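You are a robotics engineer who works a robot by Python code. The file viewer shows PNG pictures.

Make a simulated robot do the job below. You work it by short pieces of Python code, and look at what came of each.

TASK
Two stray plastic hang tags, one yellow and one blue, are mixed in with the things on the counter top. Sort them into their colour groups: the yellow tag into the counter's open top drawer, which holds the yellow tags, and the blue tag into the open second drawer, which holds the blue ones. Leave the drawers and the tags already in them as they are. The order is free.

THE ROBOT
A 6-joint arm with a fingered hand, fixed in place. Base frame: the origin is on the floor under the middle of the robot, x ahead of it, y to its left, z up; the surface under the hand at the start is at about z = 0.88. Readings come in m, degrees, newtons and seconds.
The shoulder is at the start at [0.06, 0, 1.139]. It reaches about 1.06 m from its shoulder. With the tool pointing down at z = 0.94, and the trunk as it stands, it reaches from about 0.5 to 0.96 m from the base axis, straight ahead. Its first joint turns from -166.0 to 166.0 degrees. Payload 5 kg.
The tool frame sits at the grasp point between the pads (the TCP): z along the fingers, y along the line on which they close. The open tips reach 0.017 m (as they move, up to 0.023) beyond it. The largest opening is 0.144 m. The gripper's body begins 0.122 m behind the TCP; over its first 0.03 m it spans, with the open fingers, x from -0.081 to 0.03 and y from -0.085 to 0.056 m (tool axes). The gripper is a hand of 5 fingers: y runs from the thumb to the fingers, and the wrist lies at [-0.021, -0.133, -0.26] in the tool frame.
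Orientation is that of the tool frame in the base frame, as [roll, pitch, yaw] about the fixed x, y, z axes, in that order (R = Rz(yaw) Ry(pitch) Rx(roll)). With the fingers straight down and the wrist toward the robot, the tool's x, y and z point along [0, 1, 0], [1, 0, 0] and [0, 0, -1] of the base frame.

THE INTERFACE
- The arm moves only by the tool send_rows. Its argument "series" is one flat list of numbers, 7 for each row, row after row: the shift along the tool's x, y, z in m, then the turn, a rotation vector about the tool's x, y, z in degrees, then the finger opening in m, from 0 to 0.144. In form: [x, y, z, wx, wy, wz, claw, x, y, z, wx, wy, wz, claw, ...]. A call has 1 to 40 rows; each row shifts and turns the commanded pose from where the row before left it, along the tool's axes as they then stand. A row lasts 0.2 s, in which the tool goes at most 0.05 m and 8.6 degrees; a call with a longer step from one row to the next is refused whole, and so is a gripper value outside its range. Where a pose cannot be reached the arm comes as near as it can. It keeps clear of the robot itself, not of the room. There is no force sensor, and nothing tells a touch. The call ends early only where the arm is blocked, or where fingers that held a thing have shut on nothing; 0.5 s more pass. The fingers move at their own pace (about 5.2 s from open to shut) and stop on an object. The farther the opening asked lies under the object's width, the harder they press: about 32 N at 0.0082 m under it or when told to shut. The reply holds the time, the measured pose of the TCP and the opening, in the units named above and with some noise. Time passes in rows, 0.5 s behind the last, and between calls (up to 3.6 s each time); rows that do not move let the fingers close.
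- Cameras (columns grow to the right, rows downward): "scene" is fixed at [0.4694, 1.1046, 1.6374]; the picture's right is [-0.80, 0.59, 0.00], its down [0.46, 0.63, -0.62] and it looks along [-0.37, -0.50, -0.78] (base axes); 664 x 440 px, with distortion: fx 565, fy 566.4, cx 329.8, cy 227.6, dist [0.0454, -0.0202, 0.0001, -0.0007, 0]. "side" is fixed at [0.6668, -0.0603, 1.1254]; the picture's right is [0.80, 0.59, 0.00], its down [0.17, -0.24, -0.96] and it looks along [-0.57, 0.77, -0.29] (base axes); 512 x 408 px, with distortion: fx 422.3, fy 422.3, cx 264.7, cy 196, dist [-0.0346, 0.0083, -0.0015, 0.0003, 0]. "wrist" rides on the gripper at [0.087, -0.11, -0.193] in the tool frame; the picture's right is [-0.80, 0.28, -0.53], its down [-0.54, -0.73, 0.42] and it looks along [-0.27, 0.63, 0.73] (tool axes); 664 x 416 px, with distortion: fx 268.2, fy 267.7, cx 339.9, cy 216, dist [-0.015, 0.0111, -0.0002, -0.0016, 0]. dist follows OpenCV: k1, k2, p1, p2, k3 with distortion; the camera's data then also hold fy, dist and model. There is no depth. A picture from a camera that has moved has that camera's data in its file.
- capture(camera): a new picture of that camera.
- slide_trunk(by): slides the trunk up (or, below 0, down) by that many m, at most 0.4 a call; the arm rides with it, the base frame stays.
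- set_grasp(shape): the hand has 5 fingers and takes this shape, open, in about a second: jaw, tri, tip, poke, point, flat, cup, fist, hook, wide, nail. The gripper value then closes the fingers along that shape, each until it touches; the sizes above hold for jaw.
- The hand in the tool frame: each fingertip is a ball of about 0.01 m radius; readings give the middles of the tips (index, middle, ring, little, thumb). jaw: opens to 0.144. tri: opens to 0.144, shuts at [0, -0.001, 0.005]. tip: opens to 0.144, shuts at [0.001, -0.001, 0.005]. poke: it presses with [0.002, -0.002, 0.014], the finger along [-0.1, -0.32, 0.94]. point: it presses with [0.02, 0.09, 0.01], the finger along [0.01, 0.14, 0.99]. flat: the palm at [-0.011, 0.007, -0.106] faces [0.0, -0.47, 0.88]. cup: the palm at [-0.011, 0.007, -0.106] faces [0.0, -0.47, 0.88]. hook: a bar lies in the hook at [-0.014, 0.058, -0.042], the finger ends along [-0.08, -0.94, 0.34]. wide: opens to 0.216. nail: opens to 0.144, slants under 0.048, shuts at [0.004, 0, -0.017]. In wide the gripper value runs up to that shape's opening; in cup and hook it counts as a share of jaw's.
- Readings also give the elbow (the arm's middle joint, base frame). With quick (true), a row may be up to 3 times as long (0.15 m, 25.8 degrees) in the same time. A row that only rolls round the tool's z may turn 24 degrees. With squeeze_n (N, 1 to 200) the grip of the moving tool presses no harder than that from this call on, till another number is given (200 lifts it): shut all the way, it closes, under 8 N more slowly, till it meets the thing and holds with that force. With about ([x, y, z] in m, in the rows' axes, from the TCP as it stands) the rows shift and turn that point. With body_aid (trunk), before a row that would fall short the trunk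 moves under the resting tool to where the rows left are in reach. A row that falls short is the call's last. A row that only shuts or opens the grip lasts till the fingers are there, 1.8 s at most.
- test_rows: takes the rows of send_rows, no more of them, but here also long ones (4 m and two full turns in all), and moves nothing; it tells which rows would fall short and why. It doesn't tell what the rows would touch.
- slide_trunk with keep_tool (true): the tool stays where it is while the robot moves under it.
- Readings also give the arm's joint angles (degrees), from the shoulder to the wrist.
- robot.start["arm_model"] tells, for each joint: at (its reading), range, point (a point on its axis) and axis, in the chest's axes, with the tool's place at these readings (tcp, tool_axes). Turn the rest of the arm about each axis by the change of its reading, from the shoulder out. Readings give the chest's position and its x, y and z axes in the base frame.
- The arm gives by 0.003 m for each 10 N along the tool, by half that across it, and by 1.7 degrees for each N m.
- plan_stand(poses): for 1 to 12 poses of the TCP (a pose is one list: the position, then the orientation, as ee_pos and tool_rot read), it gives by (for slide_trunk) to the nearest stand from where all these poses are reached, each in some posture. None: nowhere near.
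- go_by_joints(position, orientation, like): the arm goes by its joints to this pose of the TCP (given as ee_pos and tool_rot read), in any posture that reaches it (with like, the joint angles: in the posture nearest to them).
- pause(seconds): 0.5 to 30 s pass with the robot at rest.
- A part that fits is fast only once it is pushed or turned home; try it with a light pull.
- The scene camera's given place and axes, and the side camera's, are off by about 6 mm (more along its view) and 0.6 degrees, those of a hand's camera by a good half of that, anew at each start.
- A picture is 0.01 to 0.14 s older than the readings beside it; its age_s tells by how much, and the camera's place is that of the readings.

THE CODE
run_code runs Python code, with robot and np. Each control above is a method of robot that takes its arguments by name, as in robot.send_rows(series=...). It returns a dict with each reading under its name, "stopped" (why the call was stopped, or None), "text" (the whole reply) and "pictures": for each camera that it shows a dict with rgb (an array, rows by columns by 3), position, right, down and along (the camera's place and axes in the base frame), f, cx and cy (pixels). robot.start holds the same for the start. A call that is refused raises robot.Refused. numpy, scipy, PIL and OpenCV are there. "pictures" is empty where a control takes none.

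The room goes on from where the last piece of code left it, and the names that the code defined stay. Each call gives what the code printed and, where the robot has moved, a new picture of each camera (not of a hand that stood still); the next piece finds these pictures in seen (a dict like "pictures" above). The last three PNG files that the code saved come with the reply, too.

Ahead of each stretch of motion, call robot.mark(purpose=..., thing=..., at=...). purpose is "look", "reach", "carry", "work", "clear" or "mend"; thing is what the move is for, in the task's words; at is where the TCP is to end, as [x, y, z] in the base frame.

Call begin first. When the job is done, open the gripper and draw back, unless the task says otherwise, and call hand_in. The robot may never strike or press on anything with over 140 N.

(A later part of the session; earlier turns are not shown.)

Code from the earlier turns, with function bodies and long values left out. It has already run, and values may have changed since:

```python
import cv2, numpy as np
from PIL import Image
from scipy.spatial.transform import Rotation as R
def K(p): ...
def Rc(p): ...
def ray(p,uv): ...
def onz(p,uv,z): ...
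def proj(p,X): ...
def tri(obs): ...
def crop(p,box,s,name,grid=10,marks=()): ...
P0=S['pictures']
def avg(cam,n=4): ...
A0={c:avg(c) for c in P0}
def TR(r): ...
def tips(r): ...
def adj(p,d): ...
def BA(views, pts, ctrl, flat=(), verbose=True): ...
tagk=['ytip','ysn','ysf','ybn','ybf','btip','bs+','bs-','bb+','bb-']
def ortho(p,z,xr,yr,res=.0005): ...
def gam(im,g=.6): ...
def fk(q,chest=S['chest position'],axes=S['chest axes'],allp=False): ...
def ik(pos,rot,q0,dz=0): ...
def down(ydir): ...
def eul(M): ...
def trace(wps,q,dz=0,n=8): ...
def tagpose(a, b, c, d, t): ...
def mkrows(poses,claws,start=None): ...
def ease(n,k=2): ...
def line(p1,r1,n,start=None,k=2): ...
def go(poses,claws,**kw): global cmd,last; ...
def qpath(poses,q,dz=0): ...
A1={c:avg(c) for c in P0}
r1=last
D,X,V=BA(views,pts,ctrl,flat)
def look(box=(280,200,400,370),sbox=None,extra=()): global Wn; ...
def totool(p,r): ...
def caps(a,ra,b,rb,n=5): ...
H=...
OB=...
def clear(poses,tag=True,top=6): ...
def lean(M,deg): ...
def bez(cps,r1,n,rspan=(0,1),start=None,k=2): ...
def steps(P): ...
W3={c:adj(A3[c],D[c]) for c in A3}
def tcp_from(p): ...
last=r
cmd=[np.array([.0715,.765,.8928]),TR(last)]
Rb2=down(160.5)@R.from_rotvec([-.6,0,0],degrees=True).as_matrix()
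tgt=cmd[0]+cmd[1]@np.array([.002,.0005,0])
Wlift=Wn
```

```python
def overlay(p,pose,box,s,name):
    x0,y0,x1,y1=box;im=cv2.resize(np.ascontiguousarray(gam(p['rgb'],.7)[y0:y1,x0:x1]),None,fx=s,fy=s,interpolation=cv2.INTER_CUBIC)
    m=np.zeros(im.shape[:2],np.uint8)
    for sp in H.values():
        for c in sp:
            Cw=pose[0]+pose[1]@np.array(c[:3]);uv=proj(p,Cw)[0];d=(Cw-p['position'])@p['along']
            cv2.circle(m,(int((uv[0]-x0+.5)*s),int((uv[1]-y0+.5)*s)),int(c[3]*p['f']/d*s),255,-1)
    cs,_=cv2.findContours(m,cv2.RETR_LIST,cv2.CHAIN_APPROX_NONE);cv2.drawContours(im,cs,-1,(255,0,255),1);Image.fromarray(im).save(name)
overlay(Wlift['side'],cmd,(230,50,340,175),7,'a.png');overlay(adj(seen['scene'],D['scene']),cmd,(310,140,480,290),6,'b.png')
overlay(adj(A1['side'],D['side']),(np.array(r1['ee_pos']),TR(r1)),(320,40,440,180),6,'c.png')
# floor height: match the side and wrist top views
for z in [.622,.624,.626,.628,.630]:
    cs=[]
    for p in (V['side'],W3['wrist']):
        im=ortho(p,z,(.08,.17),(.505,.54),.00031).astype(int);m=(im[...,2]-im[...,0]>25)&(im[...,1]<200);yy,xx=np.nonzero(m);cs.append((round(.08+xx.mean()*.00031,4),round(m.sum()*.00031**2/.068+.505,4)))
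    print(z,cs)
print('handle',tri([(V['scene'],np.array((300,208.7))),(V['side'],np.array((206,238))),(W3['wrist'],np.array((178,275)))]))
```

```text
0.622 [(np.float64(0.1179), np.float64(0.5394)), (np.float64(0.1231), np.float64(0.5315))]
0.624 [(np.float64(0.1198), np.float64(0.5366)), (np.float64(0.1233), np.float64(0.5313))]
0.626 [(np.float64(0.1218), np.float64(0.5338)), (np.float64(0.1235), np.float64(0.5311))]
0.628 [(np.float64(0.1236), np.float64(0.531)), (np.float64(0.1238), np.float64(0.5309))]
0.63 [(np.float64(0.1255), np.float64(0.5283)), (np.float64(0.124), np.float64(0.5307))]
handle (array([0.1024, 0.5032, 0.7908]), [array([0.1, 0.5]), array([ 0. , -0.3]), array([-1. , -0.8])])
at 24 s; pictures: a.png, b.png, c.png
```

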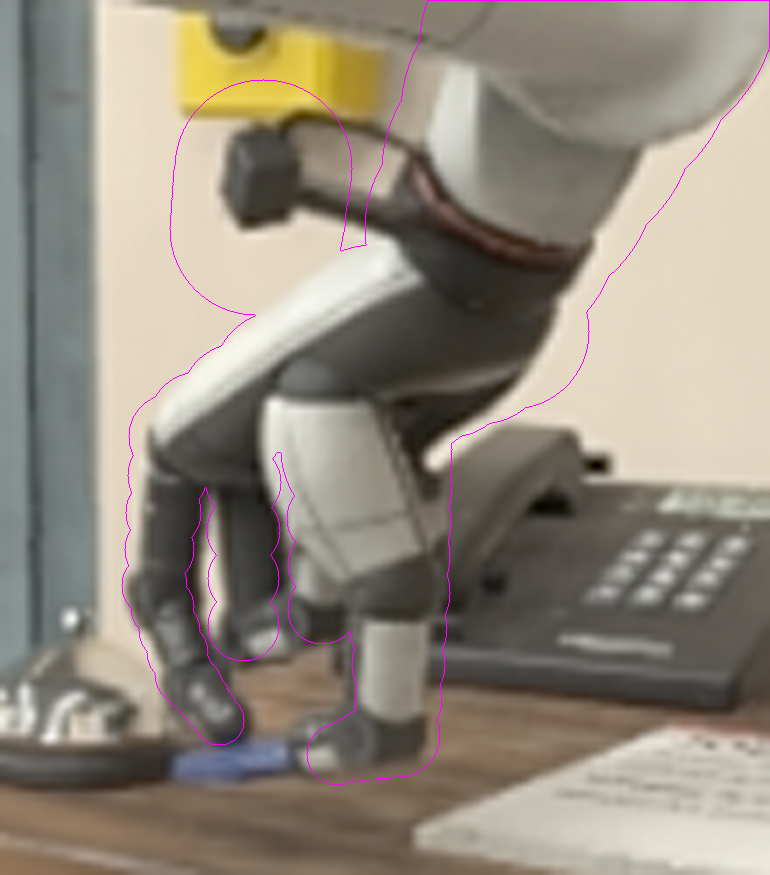

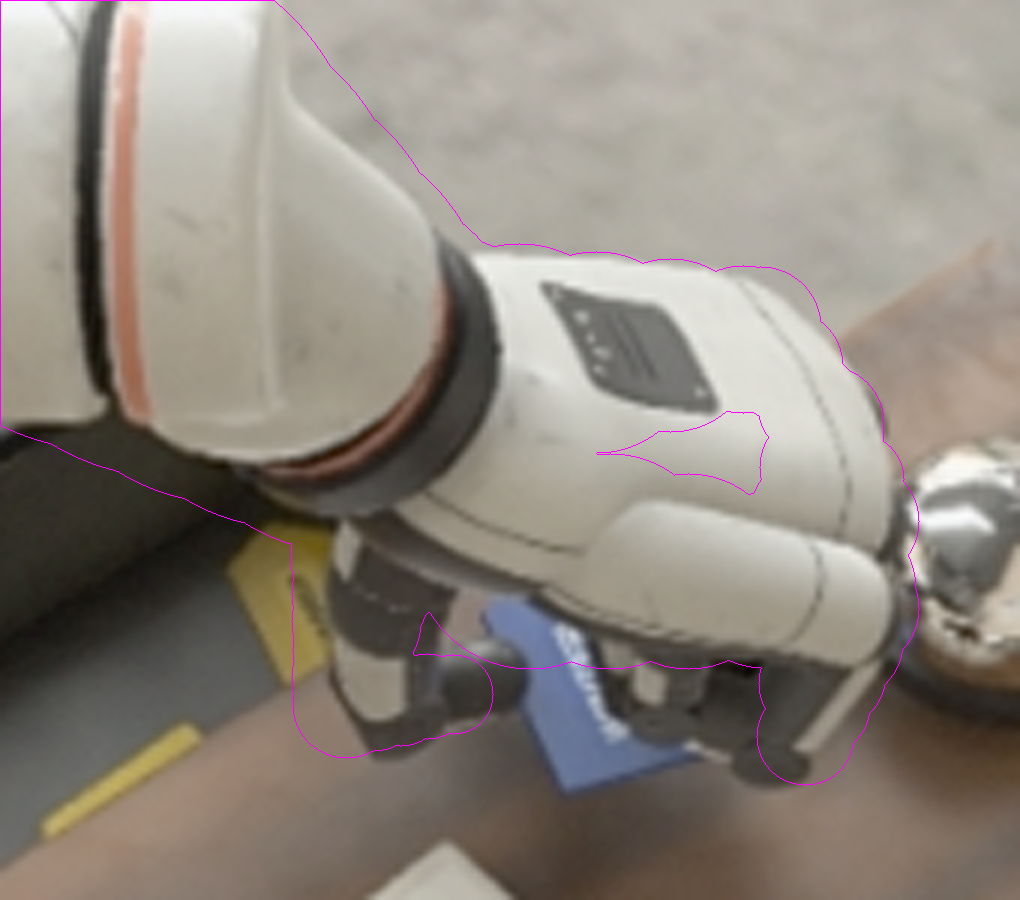

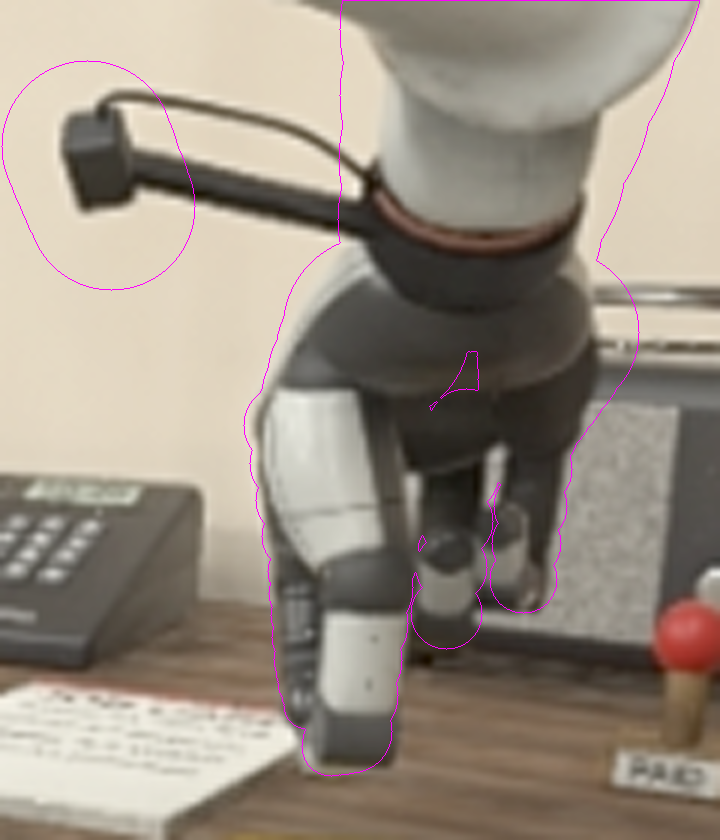

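```python
H['palm']=caps((-.064,.025,-.12),.018,(-.046,-.046,-.155),.026)+caps((.012,.035,-.12),.018,(.0,-.05,-.155),.03)
px,py=.046,.433
P=bez([(.06,.60,.915),(px,py,.93),(px,py,.89),(px,py,.83),(px,py,.76),(px,py,.621)],cmd[1],16,k=2)
print(steps(P),clear(P,top=12));q=qpath(P,np.array(last['joint angles']),-.088)
# with corner cutting
Pp=np.array([cmd[0]]*2+[p for p,_ in P]+[P[-1][0]]*2);Pf=[((Pp[i]+Pp[i+1]+Pp[i+2])/3,cmd[1]) for i in range(len(Pp)-2)];print(clear(Pf,top=12))
print(robot.test_rows(series=mkrows(P+[(np.array([px,py,.616]),cmd[1])],0))['text'])
```

```text
(np.float64(0.04110095441832993), np.float64(9.706060311675616e-15)) [(('palm', 'h1'), (0.0005, 13)), (('thumb', 'bt1'), (0.004, 15)), (('index', 'bell'), (0.0046, 0)), (('index', 'd2side'), (0.0098, 15)), (('tag', 'bt1'), (0.0102, 15)), (('tag', 'bt2'), (0.0156, 15)), (('thumb', 'd2front'), (0.0165, 15)), (('tag', 'pad'), (0.0184, 0)), (('little', 'd1front'), (0.0186, 12)), (('palm', 'd1front'), (0.0197, 12)), (('tag', 'd2front'), (0.0231, 15)), (('thumb', 'counter'), (0.0259, 0))]
[0.069 0.75  0.901] [ -78.7   60.5    0.    39.    10.6   92.5 -117. ] 0.0
[0.068 0.722 0.903] [ -78.5   52.7    0.    52.5   13.8   87.  -118.7] 0.0
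[0.065 0.682 0.907] [ -78.    43.9    0.    67.1   17.    81.7 -121. ] 0.0
[0.062 0.641 0.909] [ -77.5   36.7    0.    78.7   19.5   77.9 -123.1] 0.0
[0.059 0.6   0.911] [ -76.9   30.2    0.    88.8   21.6   75.  -125.2] 0.0
[0.056 0.559 0.91 ] [ -76.2   24.3    0.    98.    23.4   72.6 -127.3] 0.0
[0.053 0.518 0.906] [ -75.5   18.9    0.   106.5   25.3   70.3 -129.6] 0.0
[0.05  0.479 0.893] [ -74.7   14.7    0.   114.5   27.5   67.7 -132.4] 0.0
[0.047 0.45  0.865] [ -73.9   13.6    0.   120.8   31.1   63.8 -136.2] 0.0
[0.046 0.438 0.826] [ -73.6   16.5    0.   124.    35.9   59.4 -140.9] 0.0
[0.046 0.434 0.785] [ -73.5   21.4    0.   124.9   41.2   55.3 -145.9] 0.0
[0.046 0.433 0.744] [ -73.5   27.1    0.   124.6   46.6   51.9 -151.3] 0.0
[0.046 0.433 0.703] [ -73.5   33.2    0.   123.4   52.1   49.2 -156.9] 0.0
[0.046 0.433 0.662] [ -73.5   39.6    0.   121.6   57.4   47.2 -162.6] 0.0
[0.046 0.433 0.635] [ -73.5   43.9    0.   120.    60.7   46.1 -166.3] 0.0
[0.046 0.433 0.621] [ -73.5   46.     0.   119.1   62.3   45.7 -168. ] 0.0
[(('palm', 'h1'), (0.0004, 15)), (('thumb', 'bt1'), (0.004, 17)), (('index', 'bell'), (0.0044, 1)), (('index', 'd2side'), (0.0098, 17)), (('tag', 'bt1'), (0.0102, 17)), (('tag', 'bt2'), (0.0156, 17)), (('thumb', 'd2front'), (0.0165, 17)), (('tag', 'pad'), (0.0174, 0)), (('little', 'd1front'), (0.0186, 13)), (('palm', 'd1front'), (0.0197, 13)), (('tag', 'd2front'), (0.0231, 17)), (('thumb', 'counter'), (0.025, 0))]
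every row is in reach
fingertips at the last pose, as now bent (base frame): [[0.018, 0.438, 0.633], [0.053, 0.443, 0.697], [0.064, 0.463, 0.707], [0.071, 0.478, 0.715], [0.07, 0.42, 0.634]]
at 24 s; pictures: scene, wrist, side
```

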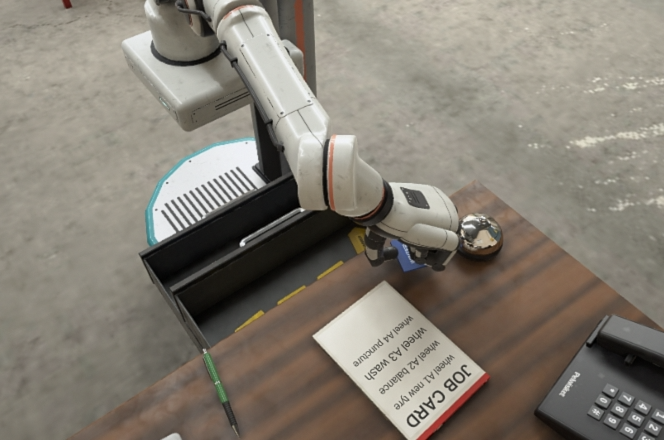

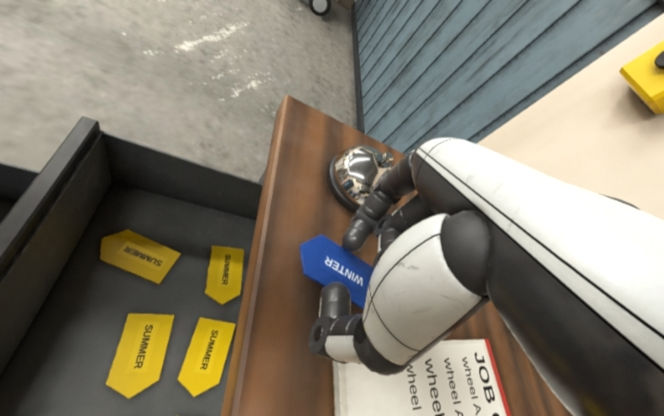

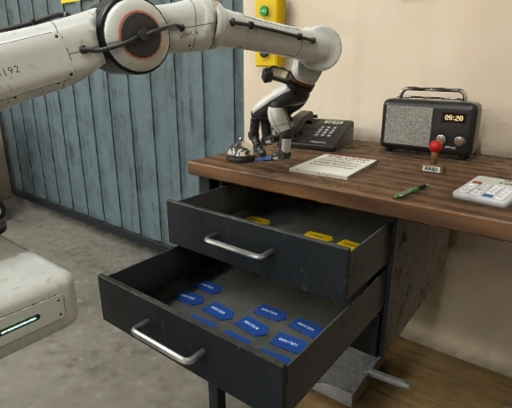

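```python
OB['h1']=((.105,.495,.785),(.235,.507,.797));OB['h1b']=((.094,.506,.785),(.106,.54,.797));OB['h1c']=((.0975,.4985,.785),(.11,.51,.797))
out=[]
for yd in [150,155,160.5]:
  for l in [0,-1]:
    Rr=lean(down(yd)@R.from_rotvec([-.6,0,0],degrees=True).as_matrix(),l);best=None
    for x in np.arange(.036,.05,.003):
      for y in np.arange(.419,.436,.003):
        c=clear([([x,y,z],Rr) for z in np.arange(.62,.74,.012)],top=5)
        if best is None or c[0][1][0]>best[0]: best=(c[0][1][0],x,y,c)
    print(yd,l,np.round(best[:3],4),best[3],ik(np.array([best[1],best[2],.617]),Rr,q,-.088))
```

```text
150 0 [0.0073 0.039  0.434 ] [(('index', 'd2side'), (0.0073, 0)), (('thumb', 'd2front'), (0.008, 0)), (('palm', 'h1c'), (0.0088, 3)), (('thumb', 'bt1'), (0.0114, 0)), (('palm', 'h1'), (0.0115, 2))] (array([ -74.4524,   45.2503,    0.    ,  123.2747,   78.2816,   42.0852, -171.8835]), np.float64(9.867536433255393e-13))
150 -1 [0.0064 0.039  0.434 ] [(('thumb', 'd2front'), (0.0064, 0)), (('index', 'd2side'), (0.0068, 0)), (('palm', 'h1c'), (0.0112, 3)), (('thumb', 'bt1'), (0.0117, 0)), (('tag', 'bt1'), (0.0136, 0))] (array([ -74.7472,   44.9815,    0.    ,  123.4415,   78.7627,   41.517 , -172.    ]), np.float64(0.0026960663844833727))
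155 0 [0.0079 0.042  0.431 ] [(('index', 'd2side'), (0.0079, 3)), (('thumb', 'bt1'), (0.0092, 0)), (('palm', 'h1c'), (0.0092, 3)), (('thumb', 'd2front'), (0.0093, 0)), (('palm', 'h1'), (0.0101, 2))] (array([ -73.8448,   45.7643,    0.    ,  121.5996,   70.9606,   43.5601, -170.5107]), np.float64(3.357097339049521e-11))
155 -1 [0.0076 0.045  0.431 ] [(('thumb', 'd2front'), (0.0076, 0)), (('thumb', 'bt1'), (0.0085, 0)), (('tag', 'bt1'), (0.0092, 0)), (('palm', 'h1c'), (0.0096, 3)), (('index', 'd2side'), (0.0104, 0))] (array([ -73.5897,   45.5237,    0.    ,  122.0573,   71.9975,   43.2177, -172.    ]), np.float64(0.0008492687664514479))
160.5 0 [0.0084 0.045  0.425 ] [(('thumb', 'd2front'), (0.0084, 0)), (('index', 'd2side'), (0.0088, 3)), (('thumb', 'bt1'), (0.0096, 0)), (('tag', 'bt1'), (0.0111, 0)), (('palm', 'h1'), (0.0117, 2))] (array([ -73.3083,   46.214 ,    0.    ,  120.1842,   63.7099,   45.3621, -169.9128]), np.float64(3.639312616890369e-12))
160.5 -1 [0.0075 0.045  0.428 ] [(('thumb', 'bt1'), (0.0075, 0)), (('index', 'd2side'), (0.0084, 0)), (('thumb', 'd2front'), (0.0096, 0)), (('tag', 'bt1'), (0.0112, 0)), (('palm', 'h1'), (0.0115, 2))] (array([ -73.4573,   46.0689,    0.    ,  120.4934,   65.3509,   44.9384, -171.5629]), np.float64(7.245596544632876e-12))
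at 24 s; pictures: none, as the robot has not moved
```

```python
px,py=.044,.426
robot.mark(purpose='carry',thing='blue tag',at=[px,py,.62])
P=bez([(.06,.60,.915),(px,py,.93),(px,py,.89),(px,py,.83),(px,py,.76),(px,py,.621)],cmd[1],16,k=2)
print(steps(P),clear(P,top=8))
t=robot.test_rows(series=mkrows(P,0))['text'];print(t)
if 'every row' in t:
    r=go(P,0.0,squeeze_n=3)
    print(tcp_from(avg('wrist',2)))
    look()
```

```text
(np.float64(0.041552645431456495), np.float64(9.706060311675616e-15)) [(('index', 'bell'), (0.0046, 0)), (('index', 'd2side'), (0.0078, 15)), (('thumb', 'd2front'), (0.0096, 15)), (('thumb', 'bt1'), (0.0097, 15)), (('palm', 'h1'), (0.0115, 14)), (('palm', 'h1c'), (0.0121, 14)), (('tag', 'bt1'), (0.0122, 15)), (('tag', 'd2front'), (0.0161, 15))]
every row is in reach
fingertips at the last pose, as now bent (base frame): [[0.016, 0.431, 0.637], [0.051, 0.436, 0.702], [0.062, 0.456, 0.712], [0.069, 0.471, 0.72], [0.067, 0.413, 0.639]]
time_s: 28.2
ee_pos: [0.0417, 0.425, 0.621]
tool_rot: [179.5, -0.4, -109.6]
opening: 0.0329
shape: nail
fingertips: [[0.0033, 0.0263, -0.0159], [-0.0132, -0.004, -0.0761], [-0.0355, -0.0076, -0.0867], [-0.0525, -0.0097, -0.0956], [0.0023, -0.0295, -0.0173]]
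joint angles: [-73.6, 45.7, 0.0, 120.6, 63.7, 45.3, -169.2]
elbow: [0.1366, 0.2643, 1.2693]
joints allow a turn about the tool's z of: [10.0, -40.0]
trunk travel left (down, up): [-0.458, 0.132]
chest position: [0.0006, 0.0022, 1.0513]
chest axes: [[1.0, 0.0, 0.0001], [0.0, 1.0, -0.002], [-0.0001, 0.002, 1.0]]
stopped None | meas-cmd [-0.0023 -0.001   0.    ] [0.0997 0.399  0.1038]
(array([0.0422, 0.4259, 0.622 ]), array([ 179.3717,   -0.1413, -109.779 ]))
at 28 s; pictures: scene, wrist, side, a.png, b.png
```

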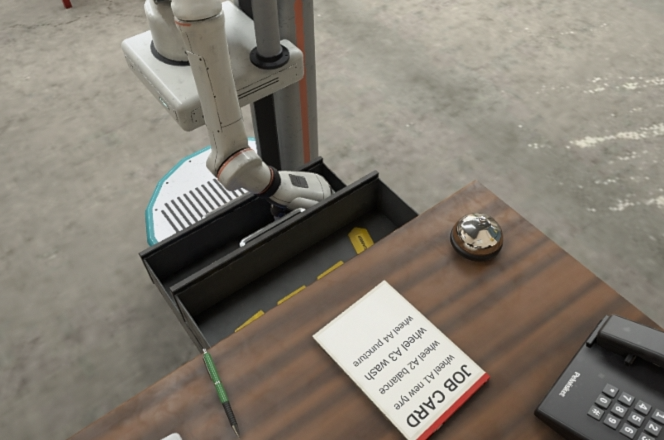

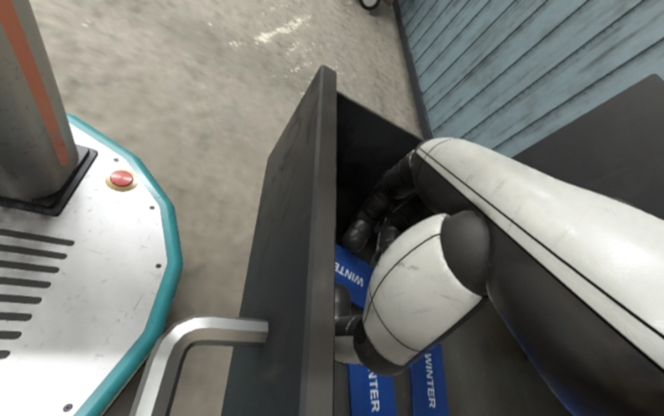

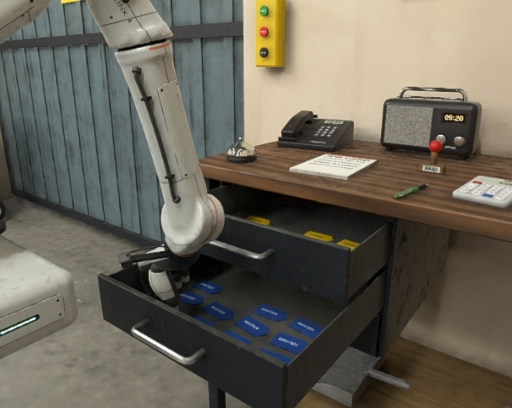

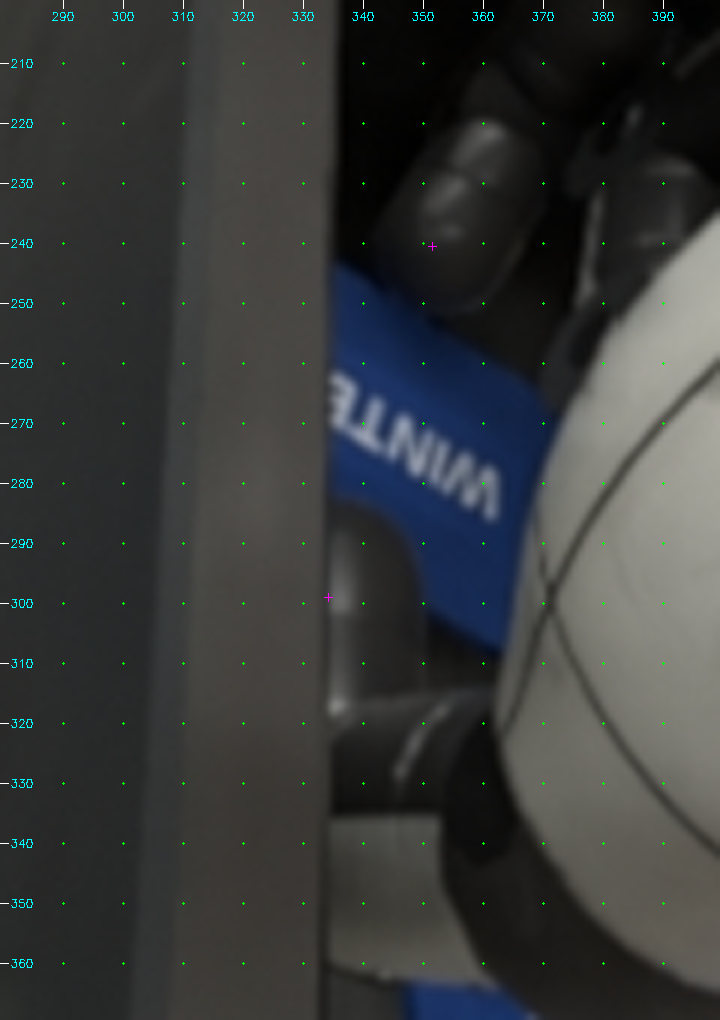

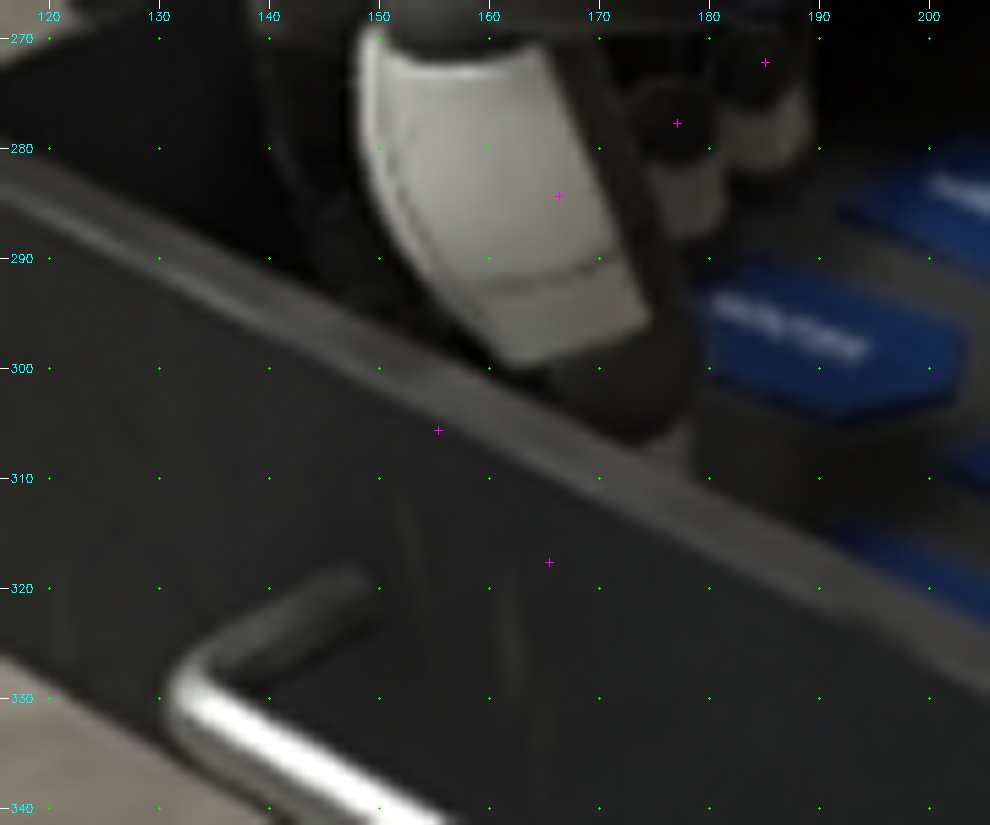

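```python
r=go([(cmd[0]+[.001,0,-.003],cmd[1])],0.0)
robot.mark(purpose='clear',thing='blue tag',at=[.045,.44,.93])
r=go([tuple(cmd)]*2,0.043)
look()
```

```text
time_s: 28.7
ee_pos: [0.0426, 0.4251, 0.6195]
tool_rot: [179.4, -0.4, -109.6]
opening: 0.0329
shape: nail
fingertips: [[0.0033, 0.0263, -0.0159], [-0.0132, -0.004, -0.0761], [-0.0355, -0.0076, -0.0867], [-0.0525, -0.0097, -0.0956], [0.0023, -0.0295, -0.0173]]
joint angles: [-73.5, 46.1, 0.0, 120.3, 63.7, 45.4, -169.5]
elbow: [0.1402, 0.2675, 1.2666]
joints allow a turn about the tool's z of: [10.0, -40.0]
trunk travel left (down, up): [-0.458, 0.132]
chest position: [0.0005, 0.0021, 1.0513]
chest axes: [[1.0, 0.0, 0.0002], [0.0, 1.0, -0.0019], [-0.0002, 0.0019, 1.0]]
stopped None | meas-cmd [-0.0024 -0.0009  0.0015] [-0.0003  0.3989  0.1042]
time_s: 30.4
ee_pos: [0.0431, 0.4252, 0.6197]
tool_rot: [179.4, -0.4, -109.6]
opening: 0.043
shape: nail
fingertips: [[0.0016, 0.0328, -0.0157], [-0.0132, -0.004, -0.0761], [-0.0355, -0.0076, -0.0867], [-0.0525, -0.0097, -0.0956], [0.0033, -0.034, -0.018]]
joint angles: [-73.4, 46.1, 0.0, 120.3, 63.7, 45.4, -169.4]
elbow: [0.1402, 0.2675, 1.2666]
joints allow a turn about the tool's z of: [10.0, -40.0]
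trunk travel left (down, up): [-0.458, 0.132]
chest position: [0.0006, 0.002, 1.0513]
chest axes: [[1.0, 0.0, 0.0001], [0.0, 1.0, -0.0018], [-0.0001, 0.0018, 1.0]]
stopped None | meas-cmd [-0.0019 -0.0008  0.0017] [-0.0003  0.3989  0.1042]
at 30 s; pictures: scene, wrist, side, a.png, b.png
```

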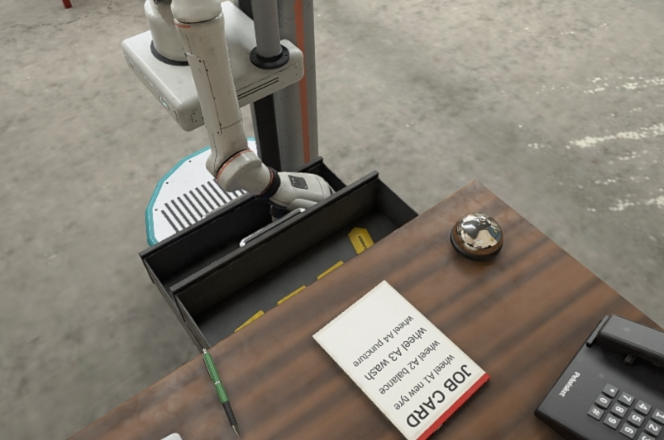

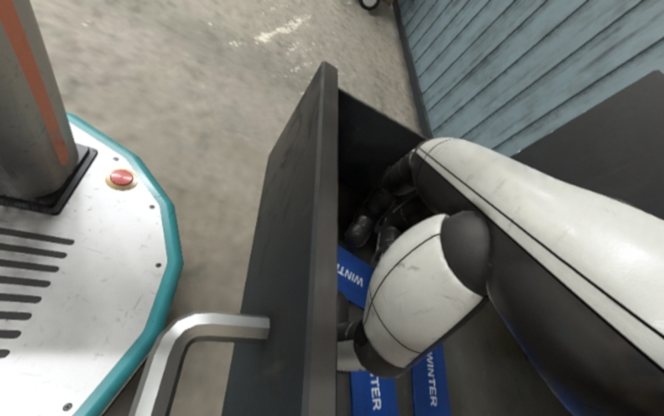

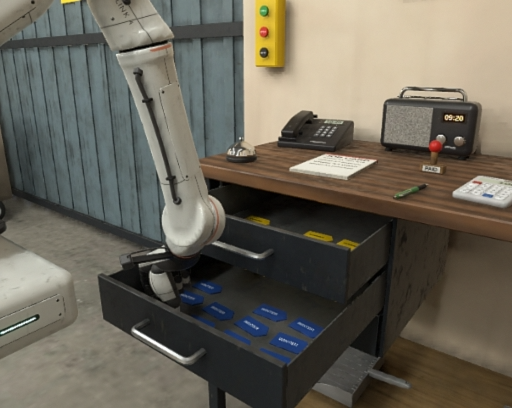

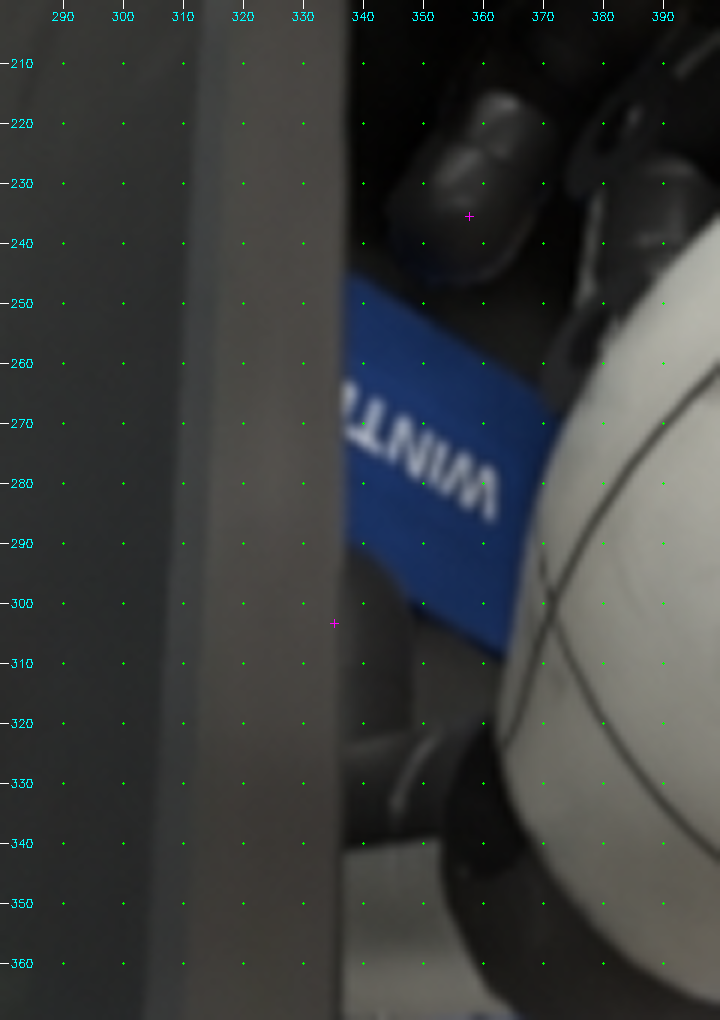

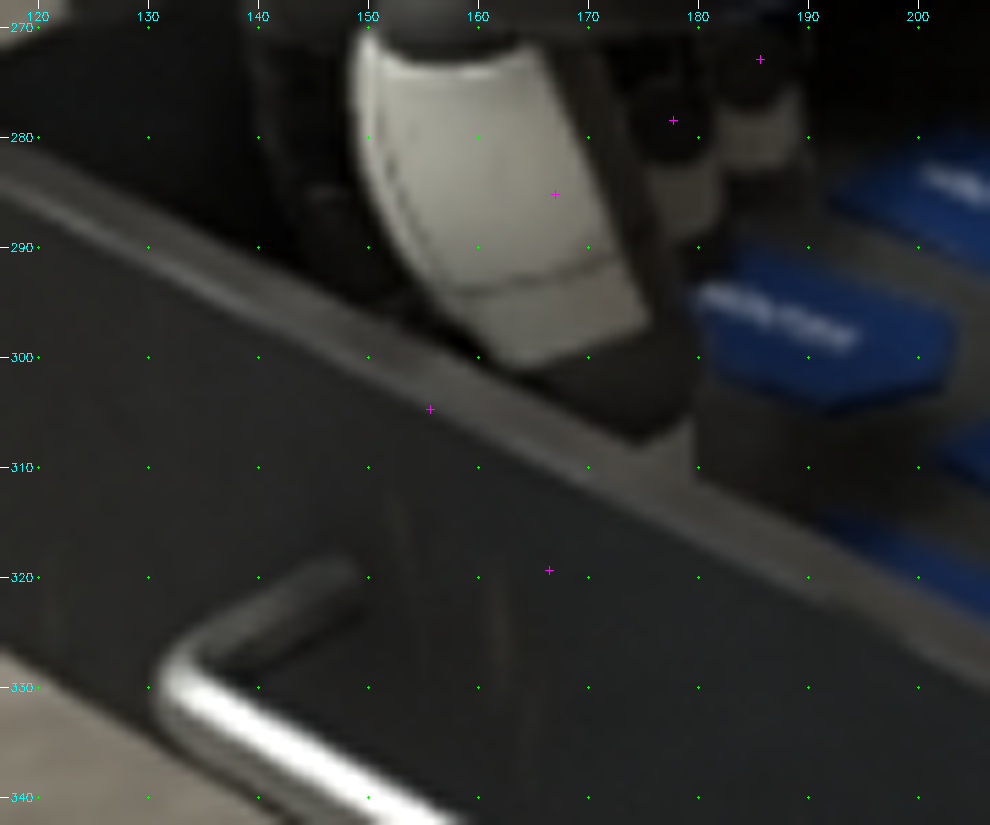

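```python
P=bez([(.046,.426,.74),(.046,.426,.84),(.046,.44,.93)],cmd[1],12,k=3)
cl=[.043 if p[2]<.77 else .10 for p,_ in P]
print(steps(P),clear(P,tag=False))
t=robot.test_rows(series=mkrows(P,cl))['text'];print(t)
if 'every row' in t:
    r=go(P,cl)
    AF={c:adj(avg(c,4),D[c]) for c in P0}
    Image.fromarray(np.vstack([gam(ortho(AF['wrist'],.627,(-.1,.45),(.33,.62))),gam(ortho(W3['wrist'],.627,(-.1,.45),(.33,.62)))])).save('a.png')
    for c,n in [('scene','b.png'),('side','c.png')]:
        d=np.abs(AF[c]['rgb'].astype(int)-A0[c]['rgb']).clip(0,63).astype(np.uint8)*4
        Image.fromarray(np.hstack([AF[c]['rgb'],d])).save(n)
```

```text
(np.float64(0.03473636555337447), np.float64(9.706060311675616e-15)) [(('index', 'd2side'), (0.0088, 0)), (('palm', 'h1'), (0.0107, 1)), (('thumb', 'd2front'), (0.0112, 0)), (('palm', 'h1c'), (0.0116, 1)), (('thumb', 'bt1'), (0.0124, 0)), (('palm', 'h1b'), (0.0156, 1))]
every row is in reach
fingertips at the last pose, as now bent (base frame): [[0.014, 0.449, 0.946], [0.054, 0.45, 1.006], [0.065, 0.471, 1.017], [0.072, 0.486, 1.025], [0.076, 0.426, 0.948]]
time_s: 33.3
ee_pos: [0.0442, 0.4402, 0.9313]
tool_rot: [179.5, -0.3, -109.7]
opening: 0.0994
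shape: nail
fingertips: [[-0.0001, 0.0603, 0.0065], [-0.0129, -0.0052, -0.0667], [-0.0351, -0.0099, -0.0779], [-0.0508, -0.012, -0.0884], [-0.0002, -0.0611, 0.004]]
joint angles: [-73.8, 5.8, 0.0, 120.0, 24.7, 71.2, -130.9]
elbow: [0.081, 0.0719, 1.3984]
joints allow a turn about the tool's z of: [50.0, -50.0]
trunk travel left (down, up): [-0.458, 0.132]
chest position: [0.0004, 0.0017, 1.0513]
chest axes: [[1.0, 0.0, 0.0003], [0.0, 1.0, -0.0015], [-0.0003, 0.0015, 1.0]]
stopped None | meas-cmd [-0.0018  0.0002  0.0013] [0.0995 0.2981 0.2029]
at 33 s; pictures: scene, wrist, side, a.png, b.png, c.png
```

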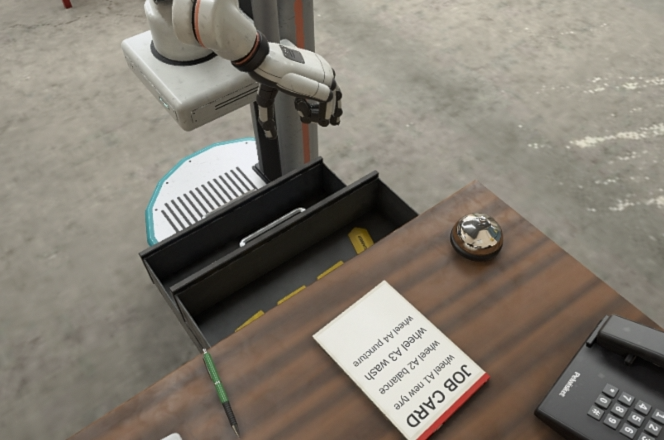

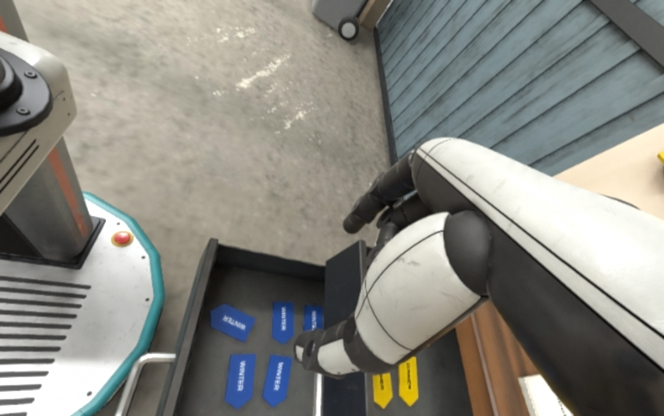

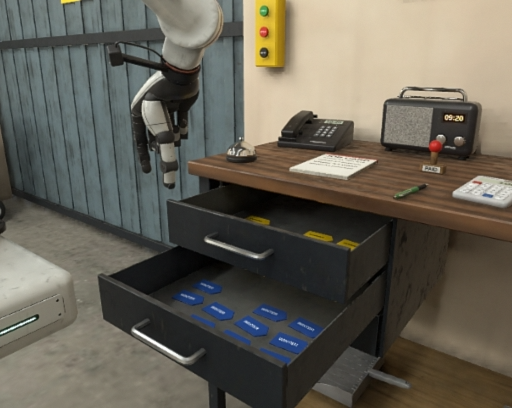

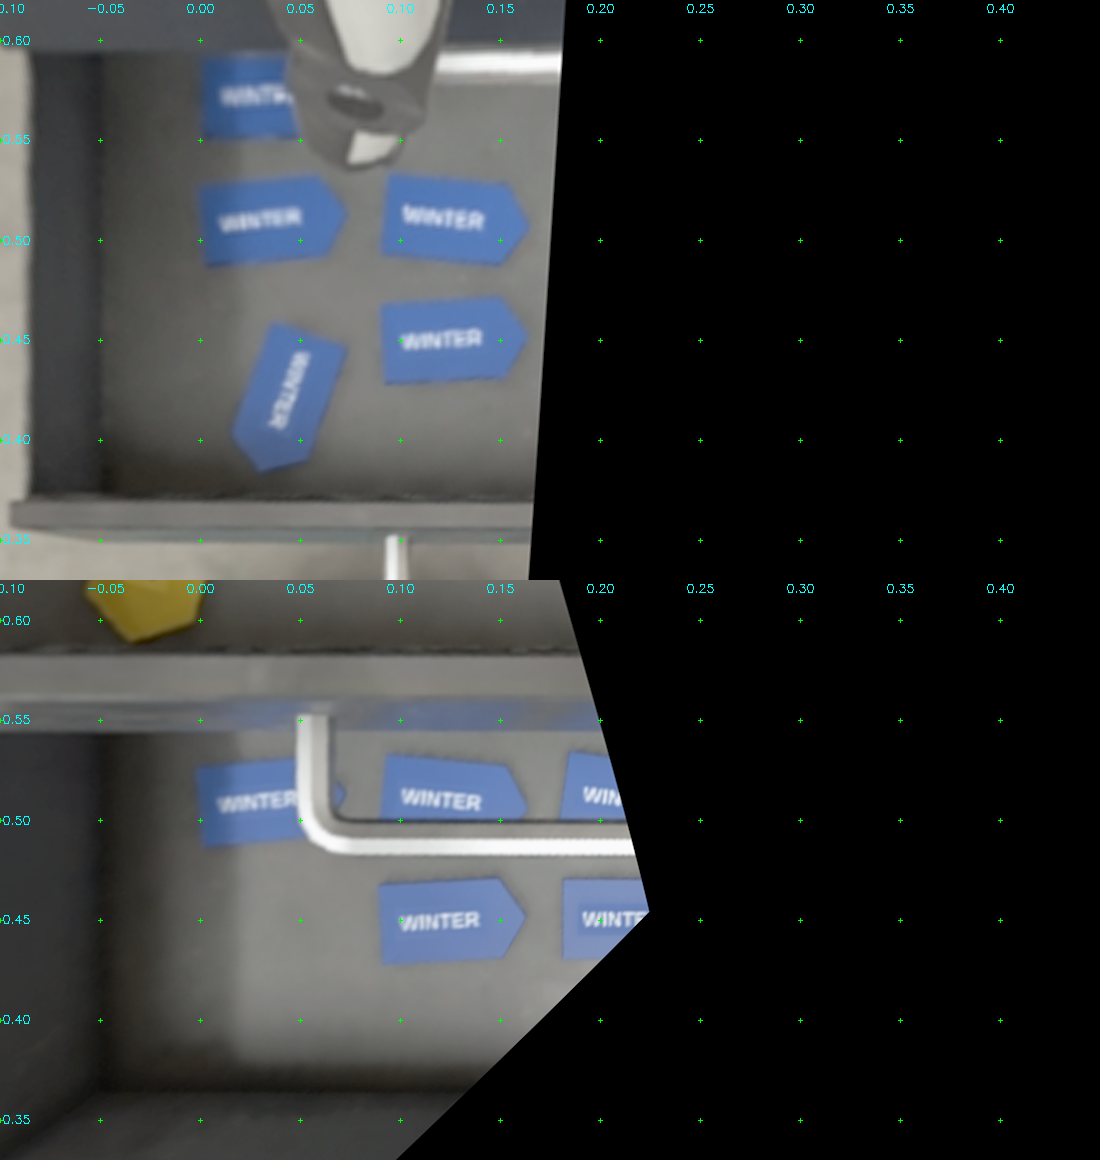

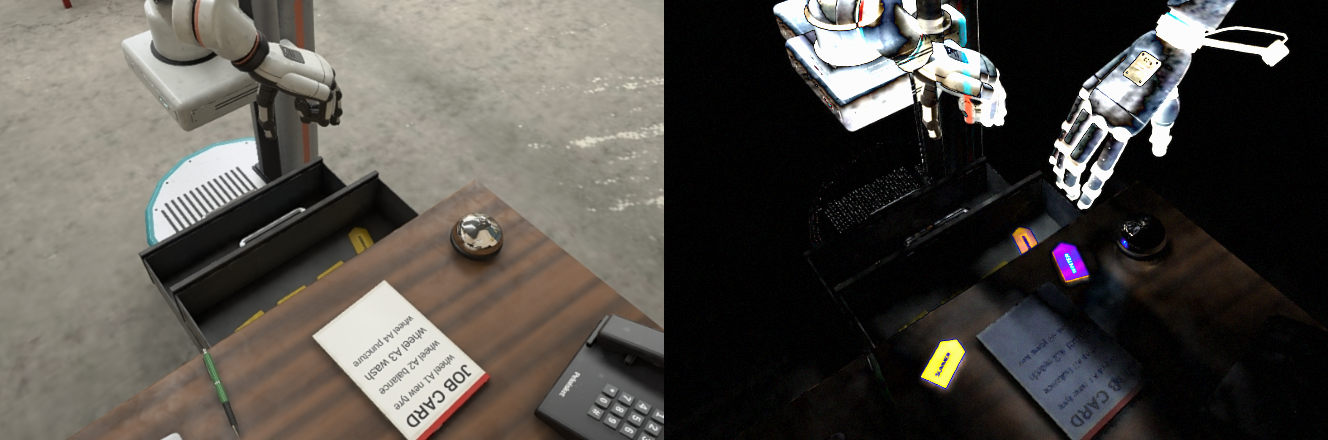

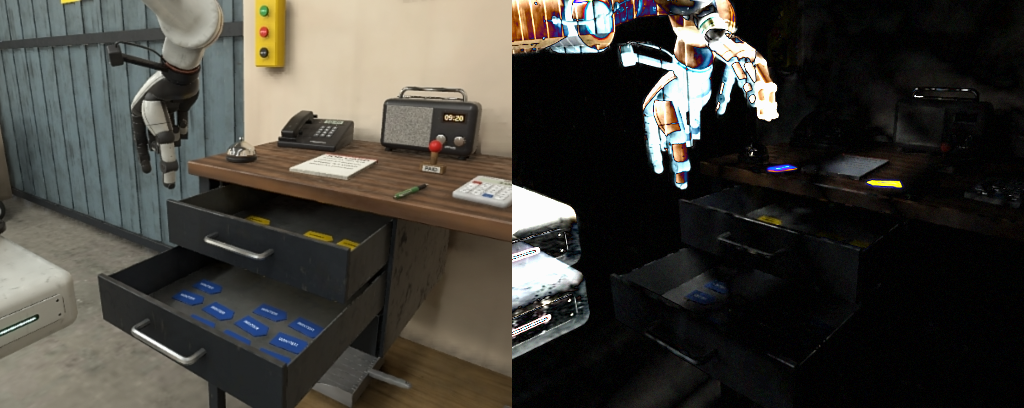

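Request:
hand_in()

```text
Handed in.
```

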